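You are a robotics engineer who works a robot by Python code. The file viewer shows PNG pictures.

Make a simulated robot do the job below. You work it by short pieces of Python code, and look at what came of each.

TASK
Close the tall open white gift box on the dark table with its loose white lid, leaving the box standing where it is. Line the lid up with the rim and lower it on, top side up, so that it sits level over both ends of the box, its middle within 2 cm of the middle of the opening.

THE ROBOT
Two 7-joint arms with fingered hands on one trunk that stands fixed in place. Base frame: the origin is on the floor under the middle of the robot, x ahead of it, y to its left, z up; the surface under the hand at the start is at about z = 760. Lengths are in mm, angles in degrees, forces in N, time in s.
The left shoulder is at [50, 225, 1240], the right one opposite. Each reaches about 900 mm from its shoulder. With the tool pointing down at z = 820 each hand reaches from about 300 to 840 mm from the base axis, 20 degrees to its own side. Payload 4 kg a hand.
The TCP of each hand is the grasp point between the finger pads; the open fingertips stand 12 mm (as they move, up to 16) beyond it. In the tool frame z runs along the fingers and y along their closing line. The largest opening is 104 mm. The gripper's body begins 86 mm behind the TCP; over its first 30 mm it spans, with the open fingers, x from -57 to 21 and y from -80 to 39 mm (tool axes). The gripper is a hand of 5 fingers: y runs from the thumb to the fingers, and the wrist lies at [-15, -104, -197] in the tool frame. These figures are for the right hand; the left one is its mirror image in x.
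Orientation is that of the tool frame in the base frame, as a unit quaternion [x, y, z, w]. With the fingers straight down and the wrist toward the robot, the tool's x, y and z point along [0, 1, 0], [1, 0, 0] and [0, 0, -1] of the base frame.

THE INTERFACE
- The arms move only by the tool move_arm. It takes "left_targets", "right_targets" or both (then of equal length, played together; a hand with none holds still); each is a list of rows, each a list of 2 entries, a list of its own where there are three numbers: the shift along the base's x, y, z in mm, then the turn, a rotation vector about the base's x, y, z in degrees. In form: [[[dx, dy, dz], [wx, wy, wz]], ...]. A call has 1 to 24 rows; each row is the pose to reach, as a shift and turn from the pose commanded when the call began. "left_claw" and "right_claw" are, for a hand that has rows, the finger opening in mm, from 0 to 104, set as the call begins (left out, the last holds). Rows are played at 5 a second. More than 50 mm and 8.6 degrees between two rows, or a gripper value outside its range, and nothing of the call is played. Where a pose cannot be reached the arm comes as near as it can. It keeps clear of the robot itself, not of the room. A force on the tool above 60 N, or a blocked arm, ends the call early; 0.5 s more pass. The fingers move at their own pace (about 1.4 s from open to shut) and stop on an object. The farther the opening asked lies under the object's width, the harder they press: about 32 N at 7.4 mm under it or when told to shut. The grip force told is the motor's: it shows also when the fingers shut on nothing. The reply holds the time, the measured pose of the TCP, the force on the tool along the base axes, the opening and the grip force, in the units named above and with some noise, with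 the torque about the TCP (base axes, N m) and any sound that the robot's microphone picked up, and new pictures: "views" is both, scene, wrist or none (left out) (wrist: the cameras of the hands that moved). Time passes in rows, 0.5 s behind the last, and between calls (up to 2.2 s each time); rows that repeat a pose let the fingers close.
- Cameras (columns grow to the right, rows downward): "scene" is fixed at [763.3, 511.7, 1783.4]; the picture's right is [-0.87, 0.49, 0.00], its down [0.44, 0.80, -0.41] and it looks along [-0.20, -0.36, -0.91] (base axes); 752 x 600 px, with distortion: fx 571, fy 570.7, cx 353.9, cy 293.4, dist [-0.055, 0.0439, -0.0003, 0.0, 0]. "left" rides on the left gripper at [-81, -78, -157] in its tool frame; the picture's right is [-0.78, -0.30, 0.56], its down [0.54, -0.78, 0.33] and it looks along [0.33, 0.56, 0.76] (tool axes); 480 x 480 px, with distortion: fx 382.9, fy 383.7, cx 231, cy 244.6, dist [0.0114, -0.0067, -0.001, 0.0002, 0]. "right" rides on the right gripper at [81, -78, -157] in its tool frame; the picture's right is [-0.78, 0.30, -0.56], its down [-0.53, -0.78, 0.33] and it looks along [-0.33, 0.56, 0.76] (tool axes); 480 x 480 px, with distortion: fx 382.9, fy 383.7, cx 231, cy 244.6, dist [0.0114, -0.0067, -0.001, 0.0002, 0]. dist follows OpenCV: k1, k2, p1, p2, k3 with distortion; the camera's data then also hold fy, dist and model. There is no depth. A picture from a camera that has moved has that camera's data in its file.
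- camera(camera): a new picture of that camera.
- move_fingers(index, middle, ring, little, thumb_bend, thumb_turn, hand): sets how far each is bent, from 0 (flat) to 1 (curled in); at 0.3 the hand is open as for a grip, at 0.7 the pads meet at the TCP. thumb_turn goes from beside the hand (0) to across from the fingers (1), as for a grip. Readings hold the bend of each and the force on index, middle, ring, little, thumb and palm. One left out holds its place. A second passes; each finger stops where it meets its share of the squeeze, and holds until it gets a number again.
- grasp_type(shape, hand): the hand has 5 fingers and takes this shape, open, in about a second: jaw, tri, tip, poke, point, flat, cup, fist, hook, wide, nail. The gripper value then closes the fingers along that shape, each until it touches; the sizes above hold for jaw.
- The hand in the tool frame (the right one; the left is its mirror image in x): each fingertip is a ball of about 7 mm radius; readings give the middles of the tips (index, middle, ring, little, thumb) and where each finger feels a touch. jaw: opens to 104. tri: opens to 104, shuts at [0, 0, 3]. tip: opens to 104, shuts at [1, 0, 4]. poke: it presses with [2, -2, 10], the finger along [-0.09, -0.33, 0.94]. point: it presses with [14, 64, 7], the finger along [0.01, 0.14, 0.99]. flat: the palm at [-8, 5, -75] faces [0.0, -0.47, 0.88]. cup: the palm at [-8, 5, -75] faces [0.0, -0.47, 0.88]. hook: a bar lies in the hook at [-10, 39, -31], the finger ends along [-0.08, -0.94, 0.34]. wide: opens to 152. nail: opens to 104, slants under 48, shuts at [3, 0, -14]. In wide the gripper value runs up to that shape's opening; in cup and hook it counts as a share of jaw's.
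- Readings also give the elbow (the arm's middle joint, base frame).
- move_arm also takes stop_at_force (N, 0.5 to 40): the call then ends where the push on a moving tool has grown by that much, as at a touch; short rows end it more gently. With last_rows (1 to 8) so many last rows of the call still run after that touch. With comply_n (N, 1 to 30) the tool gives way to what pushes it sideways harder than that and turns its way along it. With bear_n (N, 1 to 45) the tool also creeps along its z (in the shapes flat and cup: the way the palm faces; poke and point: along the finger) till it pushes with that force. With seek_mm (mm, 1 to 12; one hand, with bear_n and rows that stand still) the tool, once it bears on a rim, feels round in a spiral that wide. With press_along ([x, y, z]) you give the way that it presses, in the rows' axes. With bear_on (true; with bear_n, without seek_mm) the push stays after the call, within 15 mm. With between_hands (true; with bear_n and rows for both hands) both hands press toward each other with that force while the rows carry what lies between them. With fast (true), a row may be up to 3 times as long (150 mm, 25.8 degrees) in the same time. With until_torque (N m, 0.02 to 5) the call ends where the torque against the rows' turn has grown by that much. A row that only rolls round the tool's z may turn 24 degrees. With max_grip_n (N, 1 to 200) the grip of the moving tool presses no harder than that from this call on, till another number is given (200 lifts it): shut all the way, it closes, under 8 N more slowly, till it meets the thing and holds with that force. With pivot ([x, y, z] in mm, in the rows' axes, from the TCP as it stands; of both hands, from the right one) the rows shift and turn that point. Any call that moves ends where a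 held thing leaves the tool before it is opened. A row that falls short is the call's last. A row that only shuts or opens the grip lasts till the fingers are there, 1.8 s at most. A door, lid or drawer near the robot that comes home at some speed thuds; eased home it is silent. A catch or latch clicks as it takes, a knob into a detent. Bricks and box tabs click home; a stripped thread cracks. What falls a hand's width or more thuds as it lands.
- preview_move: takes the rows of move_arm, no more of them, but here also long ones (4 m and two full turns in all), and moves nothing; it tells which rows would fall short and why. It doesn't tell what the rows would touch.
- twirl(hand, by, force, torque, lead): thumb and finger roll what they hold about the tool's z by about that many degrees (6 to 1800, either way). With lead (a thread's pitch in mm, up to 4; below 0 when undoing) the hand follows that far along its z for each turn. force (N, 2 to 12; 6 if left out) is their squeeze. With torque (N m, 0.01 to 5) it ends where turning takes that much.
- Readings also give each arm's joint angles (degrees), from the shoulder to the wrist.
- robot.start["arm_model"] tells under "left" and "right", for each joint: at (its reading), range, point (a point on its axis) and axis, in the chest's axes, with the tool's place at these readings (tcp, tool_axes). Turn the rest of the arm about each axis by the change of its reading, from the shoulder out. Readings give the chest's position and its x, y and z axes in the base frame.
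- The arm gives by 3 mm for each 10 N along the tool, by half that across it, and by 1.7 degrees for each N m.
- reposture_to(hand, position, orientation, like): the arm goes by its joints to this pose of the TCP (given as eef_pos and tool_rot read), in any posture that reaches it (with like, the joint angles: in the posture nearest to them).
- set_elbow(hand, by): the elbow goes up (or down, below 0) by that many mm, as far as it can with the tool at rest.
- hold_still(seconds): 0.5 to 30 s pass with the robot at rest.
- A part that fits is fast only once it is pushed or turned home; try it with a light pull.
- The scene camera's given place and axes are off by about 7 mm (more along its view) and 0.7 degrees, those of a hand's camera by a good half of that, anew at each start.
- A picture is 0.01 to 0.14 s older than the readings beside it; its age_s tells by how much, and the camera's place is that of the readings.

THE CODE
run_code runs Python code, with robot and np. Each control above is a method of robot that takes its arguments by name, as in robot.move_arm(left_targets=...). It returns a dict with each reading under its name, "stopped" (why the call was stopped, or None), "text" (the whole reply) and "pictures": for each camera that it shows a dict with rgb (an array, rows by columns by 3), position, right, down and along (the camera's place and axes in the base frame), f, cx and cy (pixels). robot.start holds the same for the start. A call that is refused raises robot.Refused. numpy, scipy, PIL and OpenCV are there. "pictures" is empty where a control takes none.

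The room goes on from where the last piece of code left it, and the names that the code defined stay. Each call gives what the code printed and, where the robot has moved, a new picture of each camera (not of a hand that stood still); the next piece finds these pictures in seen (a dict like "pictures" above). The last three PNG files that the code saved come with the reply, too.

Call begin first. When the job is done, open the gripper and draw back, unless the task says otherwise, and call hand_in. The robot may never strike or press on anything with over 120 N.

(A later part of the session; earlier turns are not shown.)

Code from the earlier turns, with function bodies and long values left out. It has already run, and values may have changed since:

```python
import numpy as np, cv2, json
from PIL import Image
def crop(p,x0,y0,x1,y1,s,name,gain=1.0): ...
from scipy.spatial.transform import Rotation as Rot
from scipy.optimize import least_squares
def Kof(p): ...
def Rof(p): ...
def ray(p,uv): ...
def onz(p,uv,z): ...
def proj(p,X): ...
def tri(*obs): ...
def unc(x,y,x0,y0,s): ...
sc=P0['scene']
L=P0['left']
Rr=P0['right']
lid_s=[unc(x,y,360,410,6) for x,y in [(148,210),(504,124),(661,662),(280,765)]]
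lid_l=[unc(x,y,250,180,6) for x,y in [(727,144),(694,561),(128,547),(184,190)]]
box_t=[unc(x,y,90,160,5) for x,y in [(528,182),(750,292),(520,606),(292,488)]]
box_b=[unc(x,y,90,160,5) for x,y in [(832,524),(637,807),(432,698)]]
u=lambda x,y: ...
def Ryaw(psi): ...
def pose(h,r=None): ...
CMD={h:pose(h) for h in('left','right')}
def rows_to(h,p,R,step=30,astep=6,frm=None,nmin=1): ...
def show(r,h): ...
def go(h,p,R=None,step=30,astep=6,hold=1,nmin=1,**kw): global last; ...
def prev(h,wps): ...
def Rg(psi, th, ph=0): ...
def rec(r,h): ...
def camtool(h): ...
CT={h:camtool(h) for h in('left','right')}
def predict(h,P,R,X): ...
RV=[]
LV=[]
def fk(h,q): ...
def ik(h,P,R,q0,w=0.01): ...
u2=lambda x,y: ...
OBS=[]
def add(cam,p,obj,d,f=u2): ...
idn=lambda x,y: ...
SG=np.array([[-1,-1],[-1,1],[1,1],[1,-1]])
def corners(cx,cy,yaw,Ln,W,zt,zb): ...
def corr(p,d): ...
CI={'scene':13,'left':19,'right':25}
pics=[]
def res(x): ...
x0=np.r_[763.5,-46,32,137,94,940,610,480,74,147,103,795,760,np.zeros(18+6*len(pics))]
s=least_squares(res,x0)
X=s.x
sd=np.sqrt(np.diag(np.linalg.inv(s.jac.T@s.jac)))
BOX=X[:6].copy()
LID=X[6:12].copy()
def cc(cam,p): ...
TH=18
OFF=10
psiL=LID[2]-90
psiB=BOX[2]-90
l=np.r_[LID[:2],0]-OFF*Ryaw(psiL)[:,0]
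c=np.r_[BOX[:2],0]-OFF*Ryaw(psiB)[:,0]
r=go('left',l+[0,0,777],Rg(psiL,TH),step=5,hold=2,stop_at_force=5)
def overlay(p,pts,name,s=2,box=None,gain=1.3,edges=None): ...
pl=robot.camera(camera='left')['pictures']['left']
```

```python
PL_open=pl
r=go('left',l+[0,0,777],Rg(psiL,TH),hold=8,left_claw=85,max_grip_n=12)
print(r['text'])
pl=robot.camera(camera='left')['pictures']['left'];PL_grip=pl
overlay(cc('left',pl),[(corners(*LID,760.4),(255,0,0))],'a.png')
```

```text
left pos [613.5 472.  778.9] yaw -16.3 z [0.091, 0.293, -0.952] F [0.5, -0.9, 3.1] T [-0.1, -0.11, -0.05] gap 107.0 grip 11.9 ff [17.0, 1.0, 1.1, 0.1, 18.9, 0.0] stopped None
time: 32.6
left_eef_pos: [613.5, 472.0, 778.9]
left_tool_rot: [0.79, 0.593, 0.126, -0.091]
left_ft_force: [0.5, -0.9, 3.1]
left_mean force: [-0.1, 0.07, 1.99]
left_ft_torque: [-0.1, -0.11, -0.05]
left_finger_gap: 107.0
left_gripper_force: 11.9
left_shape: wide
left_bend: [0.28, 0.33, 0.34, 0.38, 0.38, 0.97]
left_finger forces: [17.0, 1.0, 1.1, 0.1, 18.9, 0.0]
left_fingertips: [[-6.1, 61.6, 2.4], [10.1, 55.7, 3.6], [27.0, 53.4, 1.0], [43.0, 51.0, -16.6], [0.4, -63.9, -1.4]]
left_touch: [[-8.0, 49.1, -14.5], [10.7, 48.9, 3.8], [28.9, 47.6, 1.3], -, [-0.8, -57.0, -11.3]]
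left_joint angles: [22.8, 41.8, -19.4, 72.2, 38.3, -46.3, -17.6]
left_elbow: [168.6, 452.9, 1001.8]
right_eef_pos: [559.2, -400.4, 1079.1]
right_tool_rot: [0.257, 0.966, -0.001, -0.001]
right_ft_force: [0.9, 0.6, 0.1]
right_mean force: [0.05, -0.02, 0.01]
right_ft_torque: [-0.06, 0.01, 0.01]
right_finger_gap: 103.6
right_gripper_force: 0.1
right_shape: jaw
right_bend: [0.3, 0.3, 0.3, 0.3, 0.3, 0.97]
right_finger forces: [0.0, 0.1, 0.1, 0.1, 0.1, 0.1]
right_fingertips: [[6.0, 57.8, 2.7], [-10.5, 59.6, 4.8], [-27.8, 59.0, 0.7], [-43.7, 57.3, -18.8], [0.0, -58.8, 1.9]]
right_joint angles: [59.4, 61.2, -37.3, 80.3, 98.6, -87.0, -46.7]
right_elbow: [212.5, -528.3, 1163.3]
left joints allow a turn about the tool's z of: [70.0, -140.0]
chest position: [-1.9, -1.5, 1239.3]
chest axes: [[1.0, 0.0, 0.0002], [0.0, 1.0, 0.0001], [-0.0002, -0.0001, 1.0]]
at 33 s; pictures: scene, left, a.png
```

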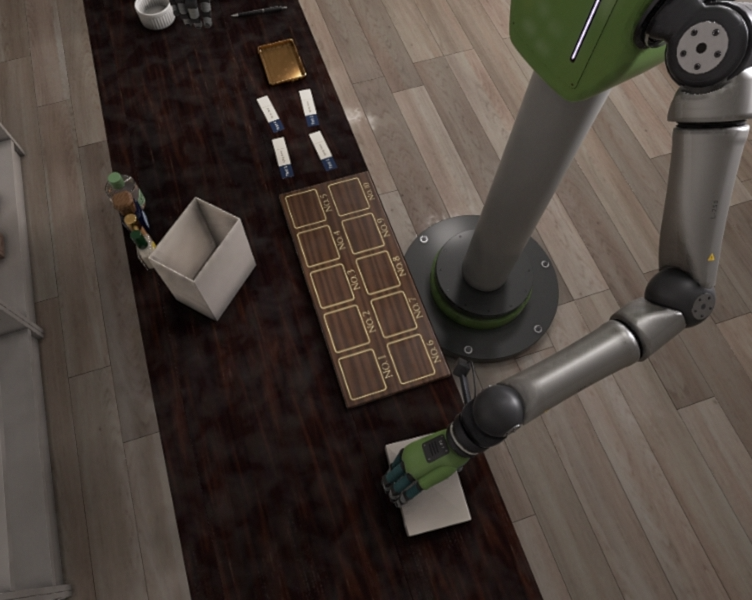

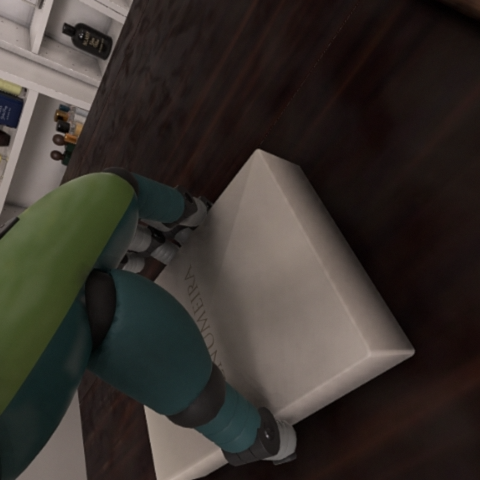

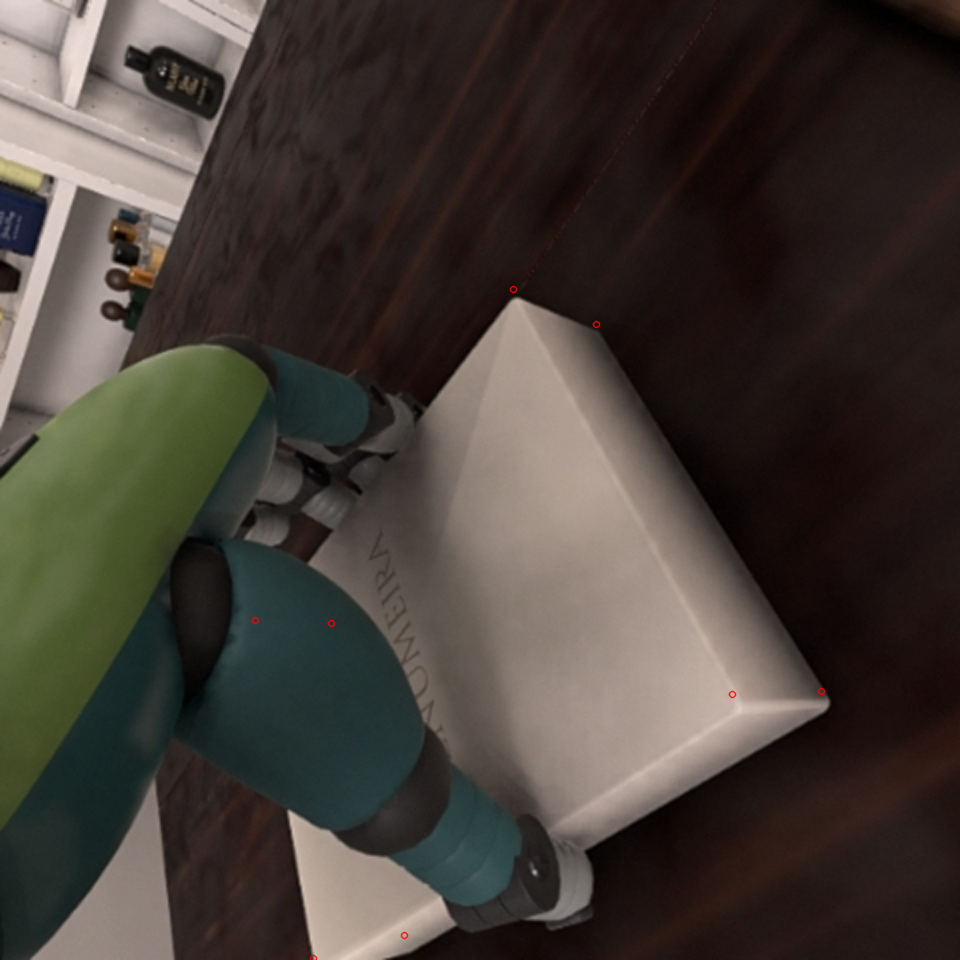

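```python
r=go('left',l+[0,0,793],Rg(psiL,TH),step=4,hold=4)
print(r['left_mean force'],r['left_touch'],r['left_fingertips'])
pl=robot.camera(camera='left')['pictures']['left'];PL_lift=pl
r=robot.hold_still(seconds=3);last=r;show(r,'left');print(r['left_mean force'],r['left_touch'],r['left_fingertips'])
pl=robot.camera(camera='left')['pictures']['left'];PL_lift2=pl
def blend(a,b,name,s=2):
    g=lambda p: cv2.cvtColor(p['rgb'],cv2.COLOR_RGB2GRAY).astype(float)
    A,B=g(a),g(b);im=np.clip(np.dstack([A,B,B])*1.4,0,255).astype(np.uint8)
    Image.fromarray(cv2.resize(im,None,fx=s,fy=s,interpolation=cv2.INTER_CUBIC)).save(name)
blend(PL_grip,PL_lift2,'a.png')
```

```text
left pos [612.7 472.1 794.4] yaw -16.3 z [0.089, 0.299, -0.95] F [-0.5, -0.7, 0.8] T [0.01, -0.08, 0.0] gap 103.6 grip 11.8 ff [8.4, 2.8, 0.0, 0.1, 12.2, 0.0] stopped None
[-0.11, 0.14, 0.77] [[-5.8, 52.3, 2.0], [10.5, 51.3, 8.2], None, None, [-1.0, -53.6, -6.4]] [[-6.4, 56.3, 2.7], [10.5, 55.1, 4.0], [27.1, 52.7, 1.2], [43.3, 50.5, -15.7], [-0.2, -59.3, 0.3]]
left pos [612.6 472.2 794.4] yaw -16.3 z [0.089, 0.299, -0.95] F [0.4, 0.4, 0.8] T [0.0, -0.07, 0.01] gap 102.6 grip 11.7 ff [9.2, 3.4, 0.1, 0.1, 12.8, 0.0] stopped None
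[0.44, -0.12, 0.6] [[-6.9, 50.7, 2.0], [10.5, 51.2, 8.0], None, None, [-1.0, -54.0, -4.9]] [[-6.2, 56.2, 3.7], [10.6, 55.1, 4.1], [27.2, 51.4, 1.3], [43.3, 50.5, -15.7], [0.1, -59.8, 0.5]]
at 37 s; pictures: scene, left, a.png
```

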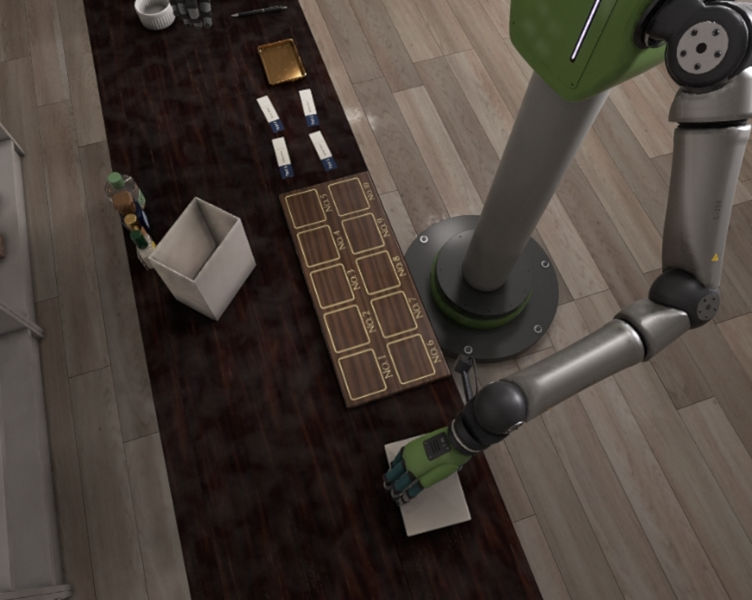

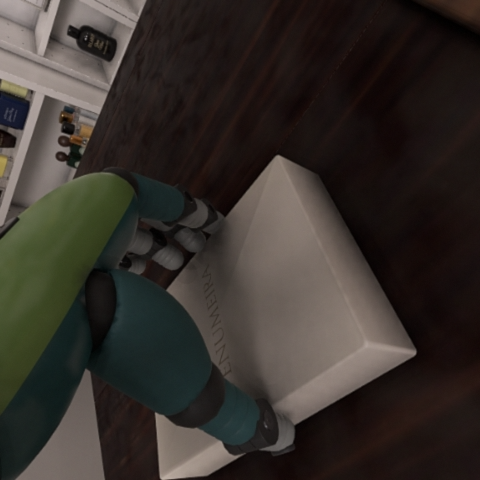

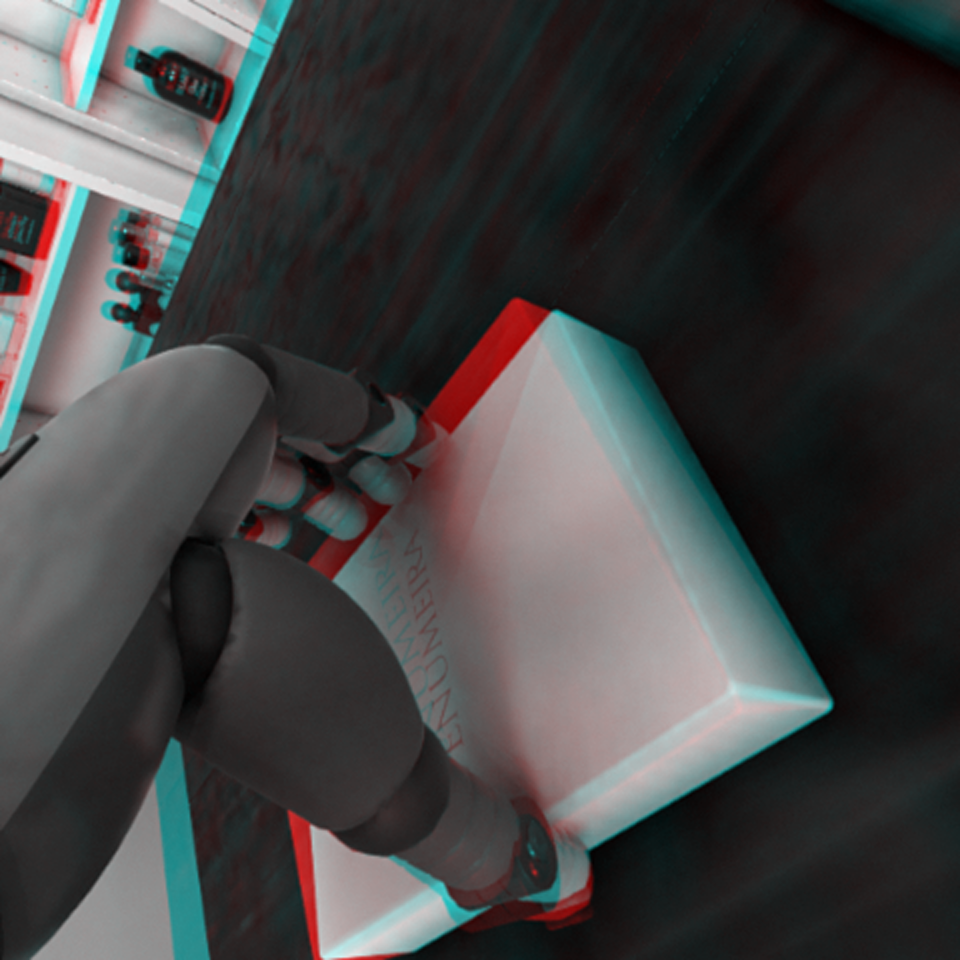

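```python
crop(PL_lift2,0,0,480,480,2,'a.png',1.6)
crop(PL_lift2,100,130,300,330,5,'b.png',2.0)
LC=corners(0,0,0,LID[3],LID[4],0,-29.7)
def fitlid(obs,x0):
    def f(x):
        Pw=LC@Rot.from_euler('xyz',x[3:],degrees=True).as_matrix().T+x[:3]
        return np.concatenate([proj(p,Pw[k])[0]-np.array(uv) for p,k,uv in obs])
    s=least_squares(f,x0);return s.x,s.fun
x0=np.r_[LID[:2],790,0,0,LID[2]]
for nm,p,d in [('open',PL_open,{0:(503,287),4:(589,324),1:(721,699),5:(814,696)}),('grip',PL_grip,{0:(516,296),4:(598,330),1:(738,708),5:(831,704)}),('lift',PL_lift2,{0:(555,309),4:(637,348),1:(733,688),5:(835,705),2:(322,958)})]:
    print(nm,*fitlid([(cc('left',p),k,u2(*v)) for k,v in d.items()],x0))
```

```text
open [614.9  482.62 793.58   0.78  -0.06  73.89] [ 0.23  0.24 -0.28 -0.31 -0.05 -0.15  0.07  0.21]
grip [612.25 482.69 790.23   0.49   0.58  74.13] [-0.56 -0.07  0.61  0.13  0.23 -0.03 -0.26 -0.01]
lift [614.98 481.27 796.74   7.89   0.51  74.4 ] [-0.09 -0.27 -0.03  0.31  0.   -0.05  0.05  0.08  0.05 -0.06]
at 37 s; pictures: a.png, b.png
```

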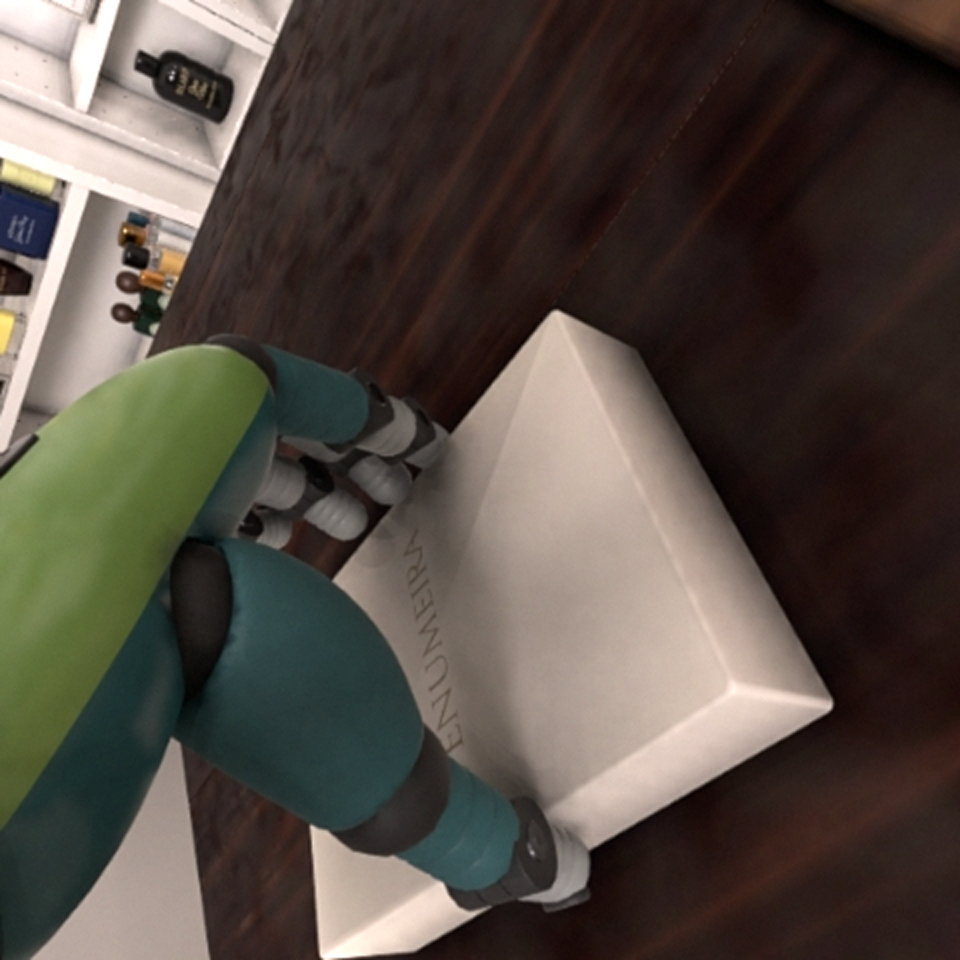

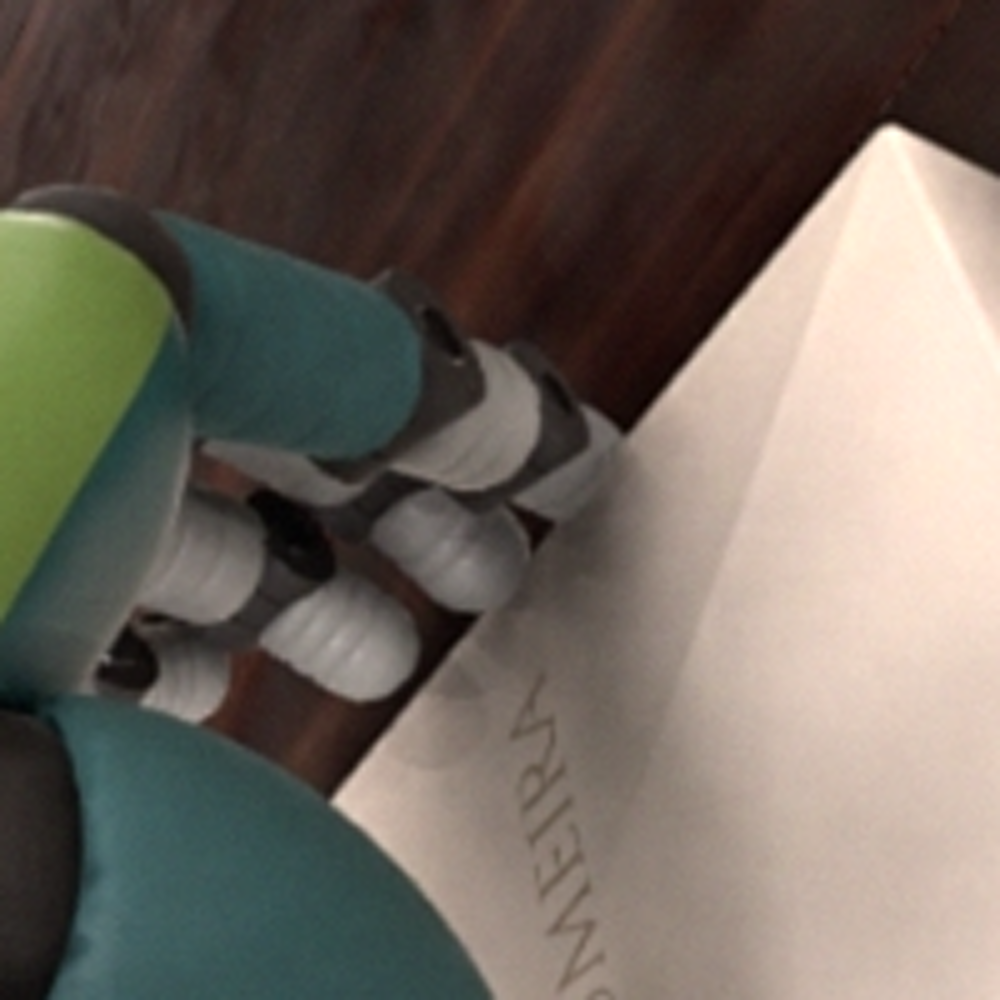

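```python
xl=np.array([614.98,481.27,796.74,7.89,0.51,74.4])
Pw=LC@Rot.from_euler('xyz',xl[3:],degrees=True).as_matrix().T+xl[:3]
piv=(Pw[4]+Pw[7])/2;print(piv)
ax=np.array([np.cos(np.radians(74.4)),np.sin(np.radians(74.4)),0]);dR=Rot.from_rotvec(-7.2*ax,degrees=True).as_matrix()
P,R=CMD['left']
r=go('left',piv+dR@(P-piv),dR@R,step=2,astep=1.5,hold=2,stop_at_force=5)
print(r['left_touch'])
r=go('left',*CMD['left'],hold=4,left_claw=130)
r=go('left',l+[0,0,800],Rg(psiL,15),step=5,astep=2,hold=3)
pl=robot.camera(camera='left')['pictures']['left'];PL2=pl
crop(pl,0,0,480,480,2,'a.png',1.6)
```

```text
[661.05 468.07 760.12]
left pos [609.3 473.2 787.9] yaw -16.4 z [0.207, 0.265, -0.942] F [1.1, 0.0, 0.6] T [0.0, -0.08, -0.01] gap 102.6 grip 12.0 ff [9.5, 3.6, 0.1, 0.0, 13.0, 0.0] stopped None
[[-5.7, 51.8, 3.0], [10.4, 51.5, 8.1], None, None, [-1.3, -53.3, -5.1]]
left pos [609.2 473.4 787.6] yaw -16.3 z [0.204, 0.265, -0.942] F [0.4, -0.8, -0.1] T [0.04, -0.02, -0.02] gap 129.4 grip 0.1 ff [0.0, 0.1, 0.1, 0.0, 0.0, 0.1] stopped None
left pos [612.6 472.1 800.1] yaw -16.2 z [0.076, 0.245, -0.966] F [-0.1, 0.4, 0.1] T [0.02, -0.01, 0.02] gap 129.4 grip 0.1 ff [0.1, 0.0, 0.1, 0.0, 0.0, 0.1] stopped None
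at 43 s; pictures: scene, left, a.png
```

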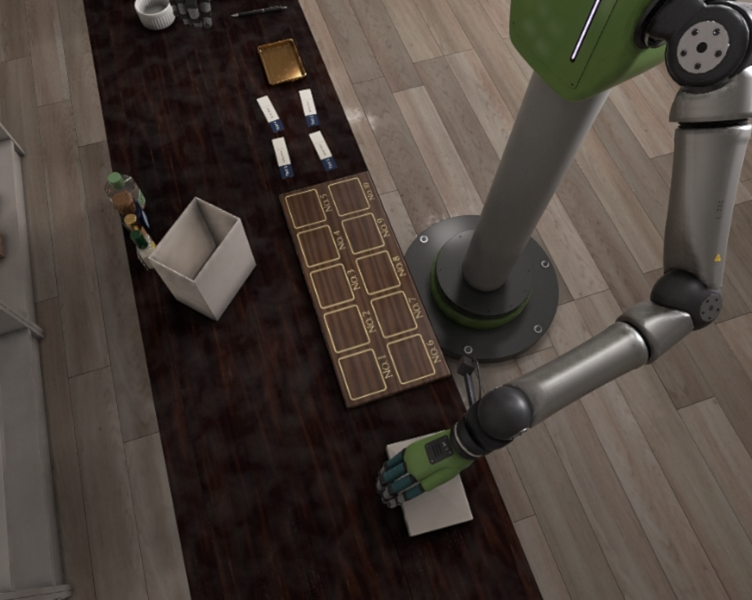

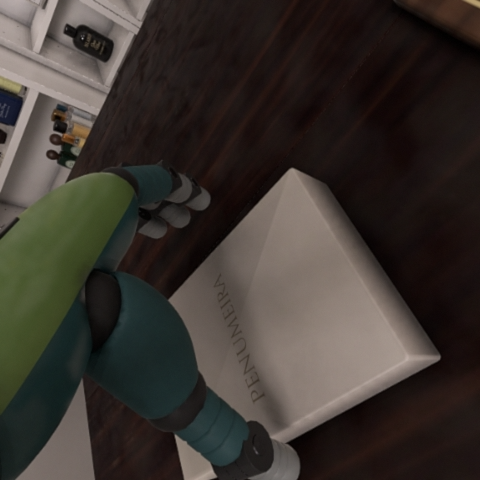

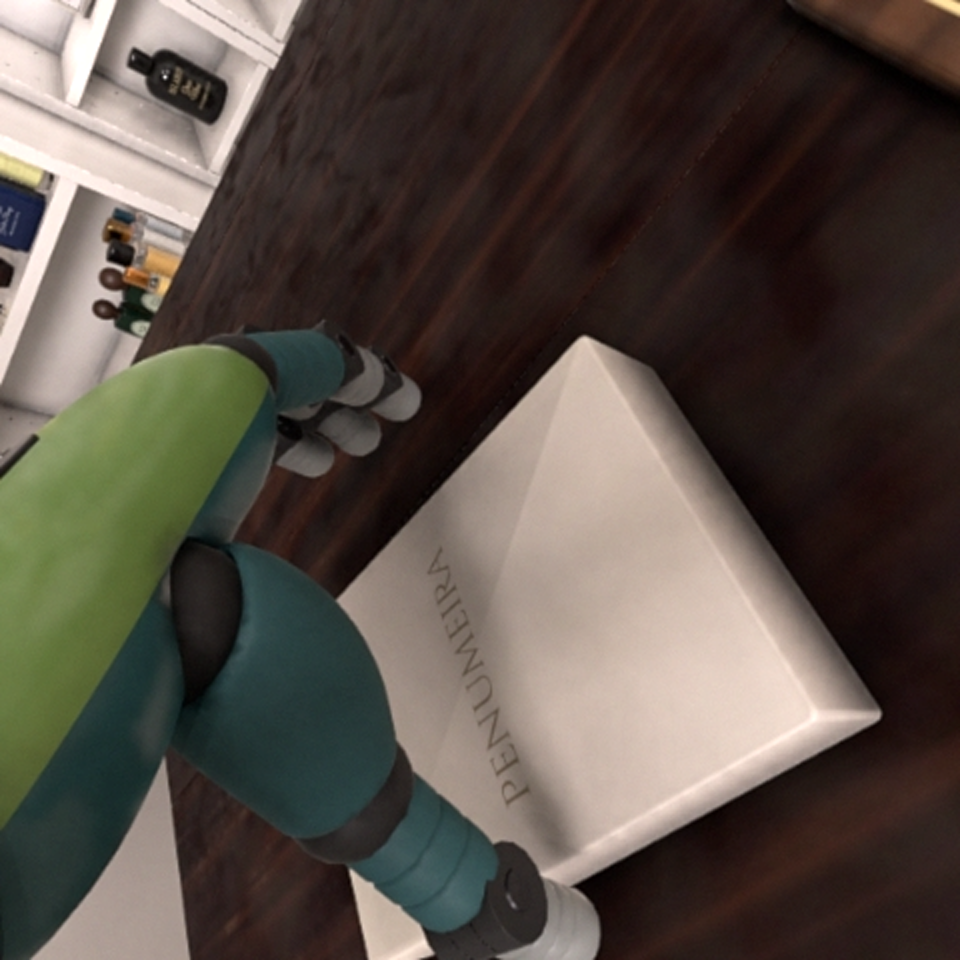

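```python
def fitflat(obs,x0,z):
    f=lambda x: np.concatenate([proj(p,corners(x[0],x[1],x[2],LID[3],LID[4],z,z-29.7)[k])[0]-np.array(uv) for p,k,uv in obs])
    s=least_squares(f,x0);return s.x,s.fun
ob=[(cc('left',PL2),k,u2(*v)) for k,v in {0:(584,334),4:(651,368),1:(814,717),5:(883,715)}.items()]
print(fitlid(ob,x0));xf,e=fitflat(ob,LID[:3],790.1);print(xf,e)
TH=15;OFF=10
psiL=xf[2]-90
l=np.r_[xf[:2],0]-OFF*Ryaw(psiL)[:,0]+3*Ryaw(psiL)[:,1]
c=np.r_[BOX[:2],0]-OFF*Ryaw(psiB)[:,0]+3*Ryaw(psiB)[:,1]
prev('left',[(l+[0,0,782],Rg(psiL,TH)),(l+[0,0,1010],Rg(psiL,TH)),([680,200,1010],Rg(-40,TH)),(c+[0,0,1010],Rg(psiB,TH)),(c+[0,0,925],Rg(psiB,TH)),(c+[4,-3,925],Rg(psiB,TH))])
for th in (15,16,18):print(ik('left',c+[0,0,930],Rg(psiB,th),np.array([63,-6,-44,40,37,-54,-33.])))
```

```text
(array([611.56, 483.57, 790.59,   0.68,   0.47,  74.56]), array([-0.45,  0.31,  0.47, -0.34,  0.28, -0.28, -0.3 ,  0.32]))
[612.13 483.71  74.29] [-0.05  0.45  0.18 -0.36  0.97 -0.05 -1.08 -0.01]
every row is in reach
left fingertips at the last pose, as now bent (base frame): [[799.0, -121.0, 928.0], [814.0, -113.0, 932.0], [826.0, -105.0, 940.0], [832.0, -96.0, 962.0], [727.0, 3.0, 931.0]]
(array([ 69.48, -10.38, -39.46,  25.82,  43.54, -52.94, -40.51]), np.float64(0.002890943422760588))
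(array([ 68.73,  -9.88, -40.25,  27.75,  42.58, -52.93, -39.4 ]), np.float64(0.0022676935823581967))
(array([ 67.45,  -9.02, -41.69,  31.09,  40.64, -52.79, -37.43]), np.float64(0.0014170144283232617))
at 43 s; pictures: scene
```

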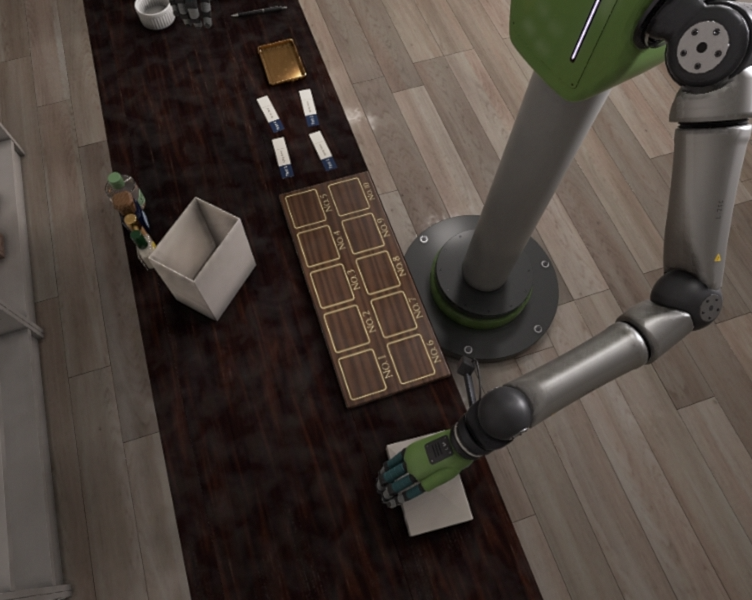

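```python
TH=16
r=go('left',l+[0,0,782],Rg(psiL,TH),step=4,hold=2,stop_at_force=5)
r=go('left',*CMD['left'],hold=8,left_claw=85,max_grip_n=10)
print(r['left_mean force'],r['left_touch'],r['left_fingertips'],r['left_bend'])
pl=robot.camera(camera='left')['pictures']['left'];PL_grip=pl
crop(pl,0,0,480,480,2,'a.png',1.6)
```

```text
left pos [613.4 474.4 782. ] yaw -15.7 z [0.075, 0.265, -0.961] F [-0.1, -0.5, 0.3] T [0.02, 0.01, 0.02] gap 129.4 grip 0.0 ff [0.0, 0.0, 0.0, 0.0, 0.0, 0.0] stopped None
left pos [614.  473.8 782.9] yaw -15.7 z [0.078, 0.265, -0.961] F [-0.4, 0.2, 2.1] T [-0.02, 0.05, -0.06] gap 104.9 grip 9.8 ff [6.3, 1.2, 2.7, 0.1, 9.7, 0.0] stopped None
[-0.21, -0.03, 1.97] [[-5.7, 54.2, -9.2], [10.7, 52.7, 3.0], [27.0, 52.2, 1.3], None, [-1.1, -53.3, -7.0]] [[-5.5, 60.1, 2.1], [11.1, 58.8, 3.0], [27.6, 57.7, 0.3], [43.1, 55.0, -17.4], [0.5, -60.7, 0.4]] [0.29, 0.3, 0.31, 0.33, 0.33, 0.97]
at 47 s; pictures: scene, left, a.png
```

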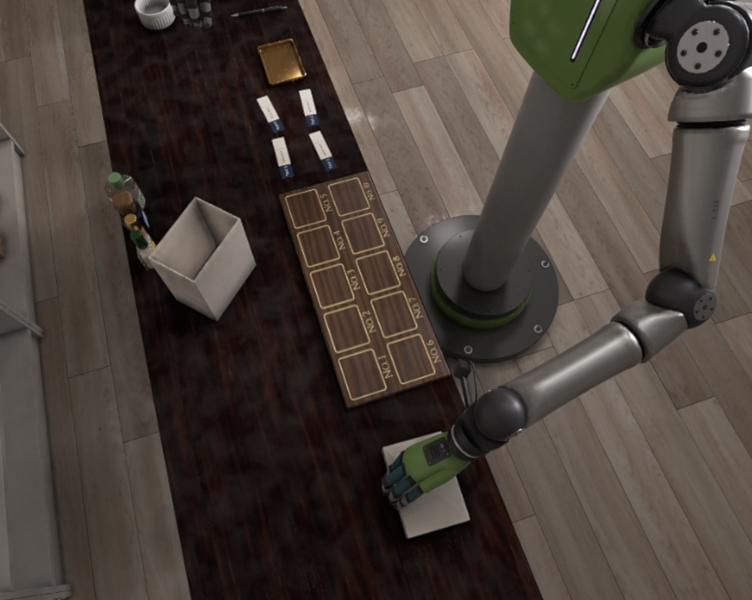

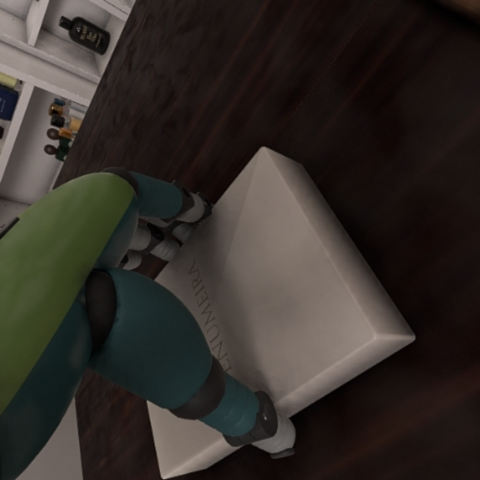

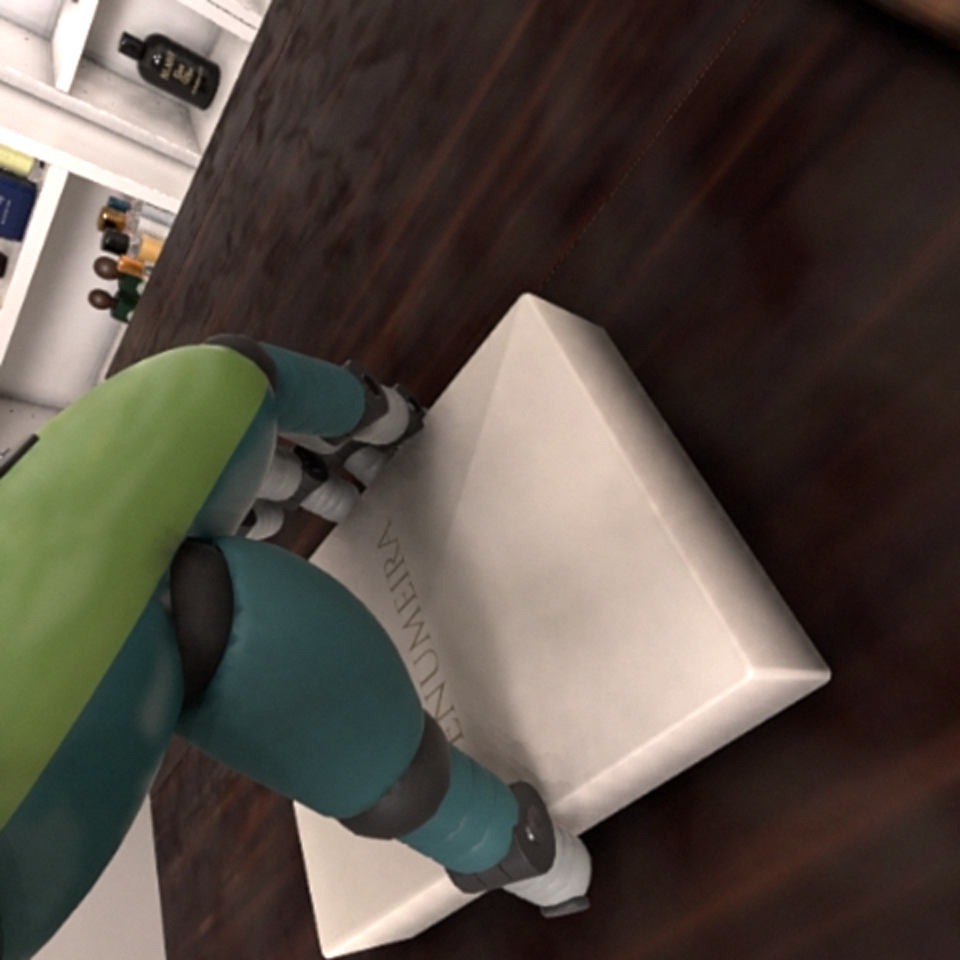

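```python
r=go('left',l+[0,0,798],Rg(psiL,TH),step=3,hold=4)
print(r['left_mean force'],r['left_touch'],r['left_fingertips'])
r=robot.hold_still(seconds=2);last=r;show(r,'left');print(r['left_mean force'],r['left_touch'],r['left_fingertips'])
pl=robot.camera(camera='left')['pictures']['left'];PL_lift=pl
blend(PL_grip,PL_lift,'a.png')
```

```text
left pos [612.9 473.5 798.9] yaw -15.7 z [0.075, 0.265, -0.961] F [0.4, 0.7, 0.3] T [0.0, 0.02, -0.01] gap 105.5 grip 10.1 ff [5.4, 0.8, 3.7, 0.1, 9.5, 0.1] stopped None
[0.18, -0.28, -0.22] [[-6.9, 53.0, -9.2], [10.9, 52.0, 3.6], [26.8, 51.4, 0.6], None, [0.2, -54.1, -5.7]] [[-6.6, 60.0, 1.7], [11.1, 58.8, 3.0], [27.5, 56.9, 0.0], [43.1, 55.0, -17.4], [1.6, -61.1, 1.3]]
left pos [612.9 473.5 798.9] yaw -15.7 z [0.075, 0.265, -0.961] F [0.4, 0.3, -0.4] T [0.01, -0.02, -0.05] gap 98.0 grip 9.8 ff [5.8, 0.8, 3.7, 0.1, 10.2, 0.0] stopped None
[-0.02, -0.02, -0.43] [[-6.6, 52.6, -8.9], [11.1, 52.6, 3.0], [27.3, 52.5, 1.7], None, [-1.3, -53.1, -7.6]] [[-6.6, 60.0, 1.7], [11.4, 57.5, 3.4], [27.5, 56.9, 0.0], [43.1, 55.0, -17.4], [0.2, -60.1, 1.2]]
at 51 s; pictures: scene, left, a.png
```

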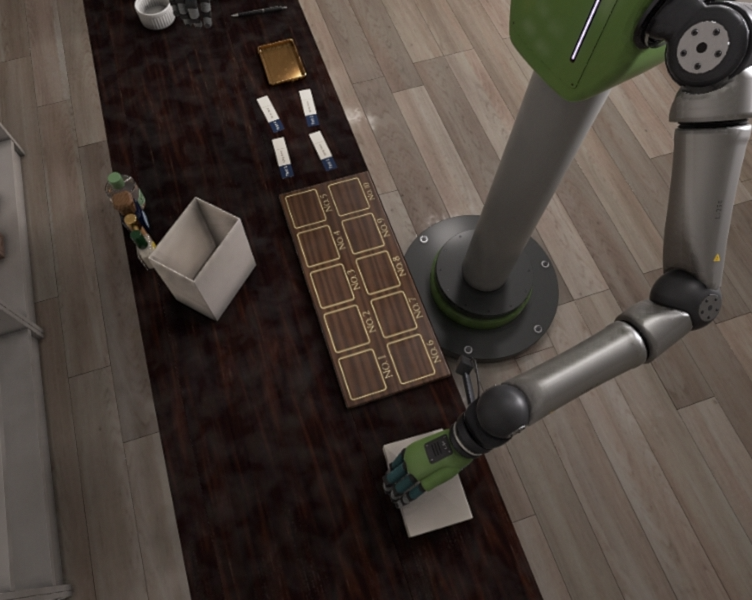

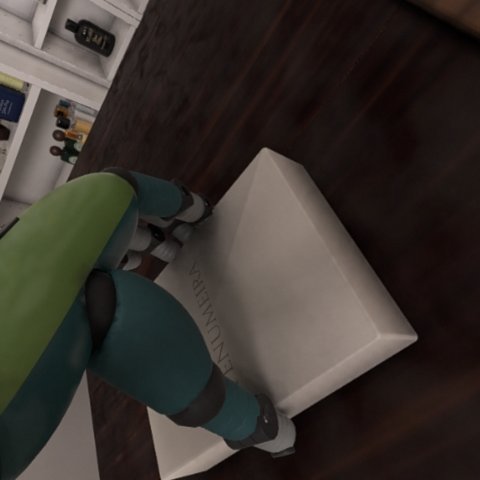

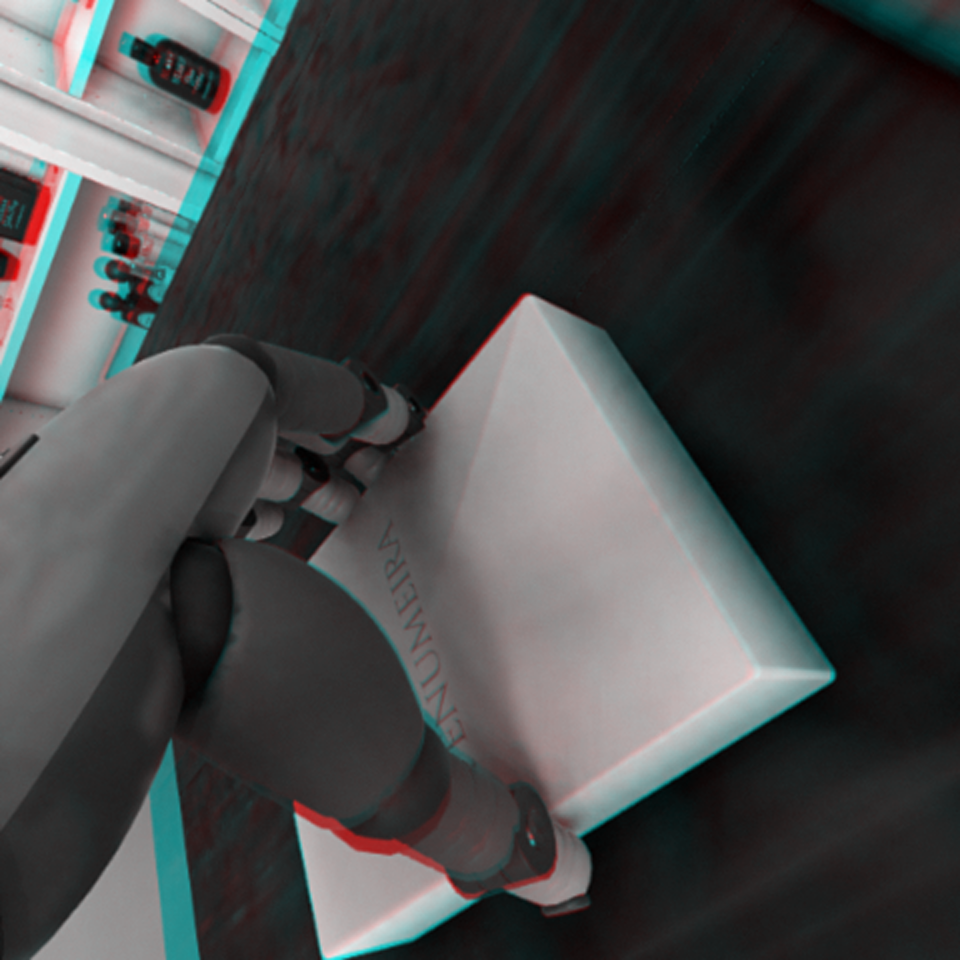

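```python
for i in range(3):
    r=robot.hold_still(seconds=4);last=r;show(r,'left');print(r['left_mean force'],r['left_touch'],r['left_fingertips'],r['left_bend'])
pl=robot.camera(camera='left')['pictures']['left'];PL_lift2=pl
blend(PL_lift,PL_lift2,'a.png')
```

```text
left pos [612.9 473.5 798.9] yaw -15.7 z [0.075, 0.265, -0.961] F [-0.2, -0.5, -0.6] T [0.01, 0.03, -0.01] gap 98.5 grip 10.2 ff [4.6, 0.7, 3.6, 0.1, 8.7, 0.1] stopped None
[0.04, 0.09, -0.3] [[-7.1, 51.8, -7.5], [10.8, 52.6, 3.9], [26.8, 51.6, 0.3], None, [0.6, -54.0, -5.9]] [[-6.9, 58.7, 1.7], [11.4, 57.5, 3.4], [27.7, 55.6, -0.2], [43.1, 55.0, -17.4], [1.0, -60.8, 1.0]] [0.31, 0.31, 0.32, 0.33, 0.34, 0.97]
left pos [612.9 473.5 798.9] yaw -15.7 z [0.075, 0.265, -0.961] F [0.3, -0.3, 0.0] T [0.0, -0.01, -0.02] gap 104.0 grip 9.8 ff [5.1, 0.8, 3.4, 0.0, 8.5, 0.1] stopped None
[0.07, 0.1, -0.45] [[-7.5, 52.4, -8.3], [11.6, 52.5, 3.7], [26.8, 51.4, 0.5], None, [-1.5, -54.4, -5.5]] [[-6.9, 58.7, 1.7], [11.0, 57.1, 3.2], [27.2, 56.0, 0.9], [43.1, 55.0, -17.4], [-0.1, -61.9, 0.6]] [0.31, 0.31, 0.32, 0.33, 0.24, 0.97]
left pos [612.9 473.5 798.9] yaw -15.7 z [0.075, 0.265, -0.961] F [-0.3, -0.3, -0.7] T [-0.01, -0.03, -0.03] gap 104.1 grip 9.5 ff [5.1, 0.7, 3.3, 0.1, 8.5, 0.0] stopped None
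[-0.03, -0.08, -0.26] [[-7.0, 53.2, -8.1], [11.3, 51.9, 4.3], [26.9, 51.1, 1.7], None, [-0.6, -54.4, -4.5]] [[-6.9, 58.7, 1.7], [11.0, 57.1, 3.2], [27.2, 56.0, 0.9], [43.1, 55.0, -17.4], [-0.1, -61.9, 0.6]] [0.31, 0.31, 0.32, 0.33, 0.24, 0.97]
at 63 s; pictures: scene, left, a.png
```

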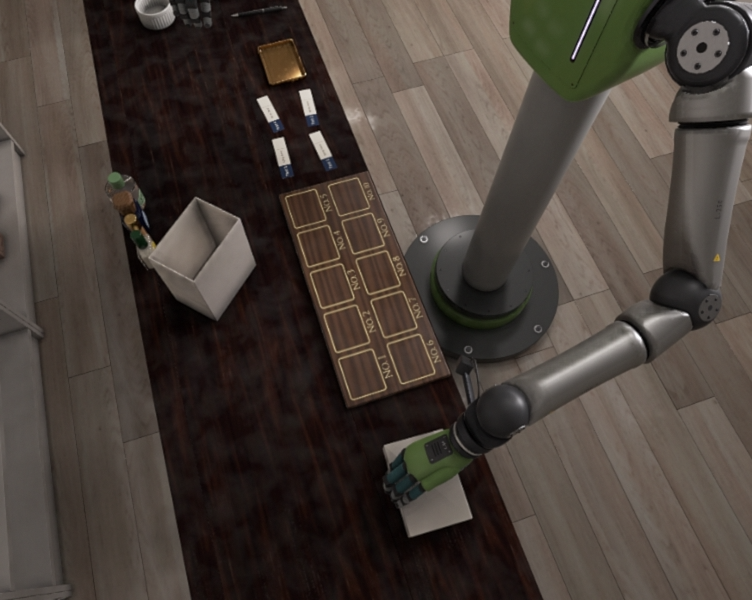

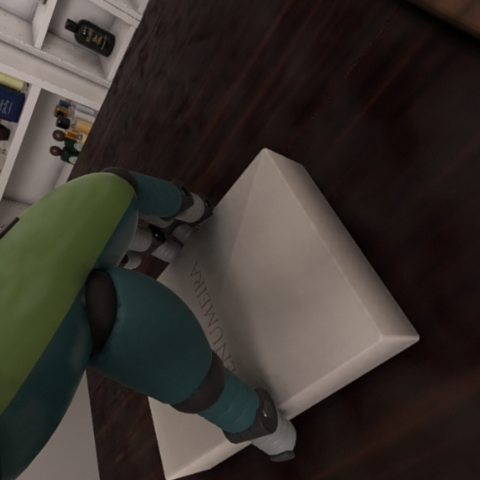

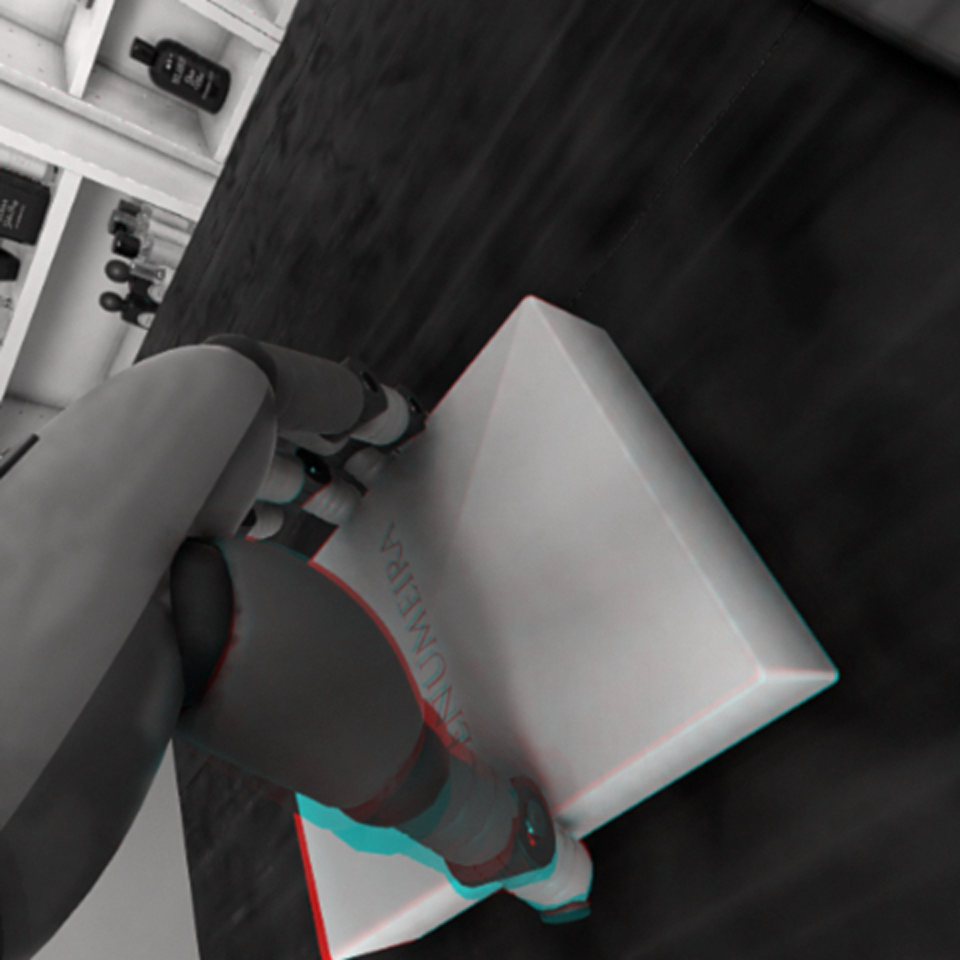

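```python
cR,RcR=CT['right']
dpx=np.array([(150-231)/383,(150-244.6)/383,1]);dpx/=np.linalg.norm(dpx);dt=RcR@dpx
qR=np.array(last['right_joint angles'])
hp=np.array([[x,y,z] for x in(-58,24) for y in(-68,74) for z in(-129,11)]+[[81,-78,-157],[-15,-104,-197]])
T=np.array([755,-65,945.])
for Cw in ([560,-400,930],[600,-430,940],[520,-380,940]):
    Cw=np.array(Cw,float);dw=(T-Cw)/np.linalg.norm(T-Cw)
    R0=Rot.align_vectors([dw],[dt])[0].as_matrix()
    for roll in range(0,360,30):
        R=Rot.from_rotvec(dw*roll,degrees=True).as_matrix()@R0;P=Cw-R@cR
        q,e=ik('right',P,R,qR);H=hp@R.T+P
        ang=Rot.from_matrix(R@CMD['right'][1].T).magnitude()*57.3
        if e<1 and H[:,2].min()>820: print(Cw,roll,'P',P.round(),'ang',round(ang),'q',q.round(),'minz',H[:,2].min().round(),'maxx',H[:,0].max().round(),'maxy',H[:,1].max().round(),'elb',fk('right',q)[2][3].round())
```

```text
[ 560. -400.  930.] 0 P [ 591. -221.  995.] ang 167 q [  38.   58.  -66.   85.   16.   41. -122.] minz 852.0 maxx 632.0 maxy -136.0 elb [ 179. -512. 1083.]
[ 560. -400.  930.] 30 P [ 623. -241. 1019.] ang 140 q [ 48.  61. -73.  87.  18.  38. -89.] minz 901.0 maxx 654.0 maxy -153.0 elb [ 190. -523. 1118.]
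[ 560. -400.  930.] 90 P [ 696. -283.  999.] ang 89 q [  32.   29.   -3.   67.  111.  -66. -155.] minz 931.0 maxx 740.0 maxy -207.0 elb [ 226. -394.  988.]
[ 560. -400.  930.] 120 P [ 717. -293.  962.] ang 68 q [  42.   29.  -10.   47.  116.  -71. -136.] minz 903.0 maxx 772.0 maxy -219.0 elb [ 271. -392. 1024.]
[ 600. -430.  940.] 0 P [ 606. -246.  997.] ang 173 q [  46.   56.  -73.   73.    9.   54. -116.] minz 854.0 maxx 644.0 maxy -167.0 elb [ 206. -506. 1098.]
[ 600. -430.  940.] 30 P [ 639. -260. 1023.] ang 146 q [ 55.  58. -79.  75.  11.  51. -82.] minz 900.0 maxx 675.0 maxy -177.0 elb [ 215. -515. 1129.]
[ 600. -430.  940.] 90 P [ 717. -293. 1009.] ang 94 q [  43.   30.   -9.   51.  114.  -76. -165.] minz 941.0 maxx 766.0 maxy -221.0 elb [ 270. -397. 1029.]
[ 600. -430.  940.] 120 P [ 741. -303.  973.] ang 72 q [  66.   24.  -19.    7.  116.  -87. -156.] minz 917.0 maxx 805.0 maxy -231.0 elb [ 349. -365. 1124.]
[ 520. -380.  940.] 0 P [ 575. -207. 1004.] ang 161 q [  29.   59.  -57.   97.   22.   27. -128.] minz 863.0 maxx 617.0 maxy -119.0 elb [ 150. -519. 1075.]
[ 520. -380.  940.] 30 P [ 606. -230. 1026.] ang 134 q [ 41.  64. -66.  98.  27.  25. -96.] minz 913.0 maxx 630.0 maxy -139.0 elb [ 166. -532. 1115.]
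[ 520. -380.  940.] 60 P [ 642. -257. 1025.] ang 108 q [ 56.  65. -80.  93.  26.  27. -59.] minz 940.0 maxx 670.0 maxy -174.0 elb [ 190. -534. 1149.]
[ 520. -380.  940.] 90 P [ 672. -279. 1002.] ang 84 q [  23.   30.   -2.   81.  106.  -56. -144.] minz 941.0 maxx 711.0 maxy -202.0 elb [ 187. -402.  969.]
[ 520. -380.  940.] 120 P [ 690. -292.  963.] ang 63 q [  31.   31.   -6.   65.  112.  -60. -124.] minz 904.0 maxx 737.0 maxy -216.0 elb [ 220. -404.  991.]
[ 520. -380.  940.] 150 P [ 690. -291.  918.] ang 51 q [  37.   30.  -11.   49.  118.  -66. -106.] minz 856.0 maxx 759.0 maxy -225.0 elb [ 249. -396. 1007.]
at 63 s; pictures: none, as the robot has not moved
```

```python
Cw=np.array([495,-400,935.]);dw=(T-Cw)/np.linalg.norm(T-Cw)
R=Rot.from_rotvec(dw*125,degrees=True).as_matrix()@Rot.align_vectors([dw],[dt])[0].as_matrix();P=Cw-R@cR
H=hp@R.T+P;print(P,H.min(0),H.max(0))
rr=robot.preview_move(right_targets=rows_to('right',P,R));print(rr['text'])
if 'every row' in rr['text']:
    r=go('right',P,R,hold=3);show(r,'left');print(r['right_joint angles'])
    pr=robot.camera(camera='right')['pictures']['right'];RV.append(pr)
    overlay(cc('right',pr),[(corners(*BOX,760.4),(255,0,0))],'a.png')
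```

```text
[ 667.83 -316.31  951.37] [ 494.58 -481.02  890.15] [ 714.11 -241.82 1097.78]
every row is in reach
right fingertips at the last pose, as now bent (base frame): [[667.0, -266.0, 980.0], [678.0, -273.0, 991.0], [686.0, -282.0, 1003.0], [681.0, -298.0, 1021.0], [669.0, -363.0, 914.0]]
right pos [ 668.5 -317.7  950. ] yaw 89.0 z [0.77, 0.375, -0.517] F [0.2, 0.0, 0.1] T [-0.01, -0.01, 0.01] gap 103.6 grip 0.1 ff [0.1, 0.0, 0.0, 0.1, 0.0, 0.0] stopped None
left pos [612.9 473.5 798.9] yaw -15.7 z [0.075, 0.265, -0.961] F [-0.4, 0.5, -0.4] T [-0.03, 0.01, 0.0] gap 104.1 grip 10.2 ff [5.1, 0.6, 3.3, 0.0, 8.4, 0.1] stopped None
[27.7, 37.6, -11.2, 66.5, 123.5, -57.5, -123.0]
at 66 s; pictures: scene, right, a.png
```

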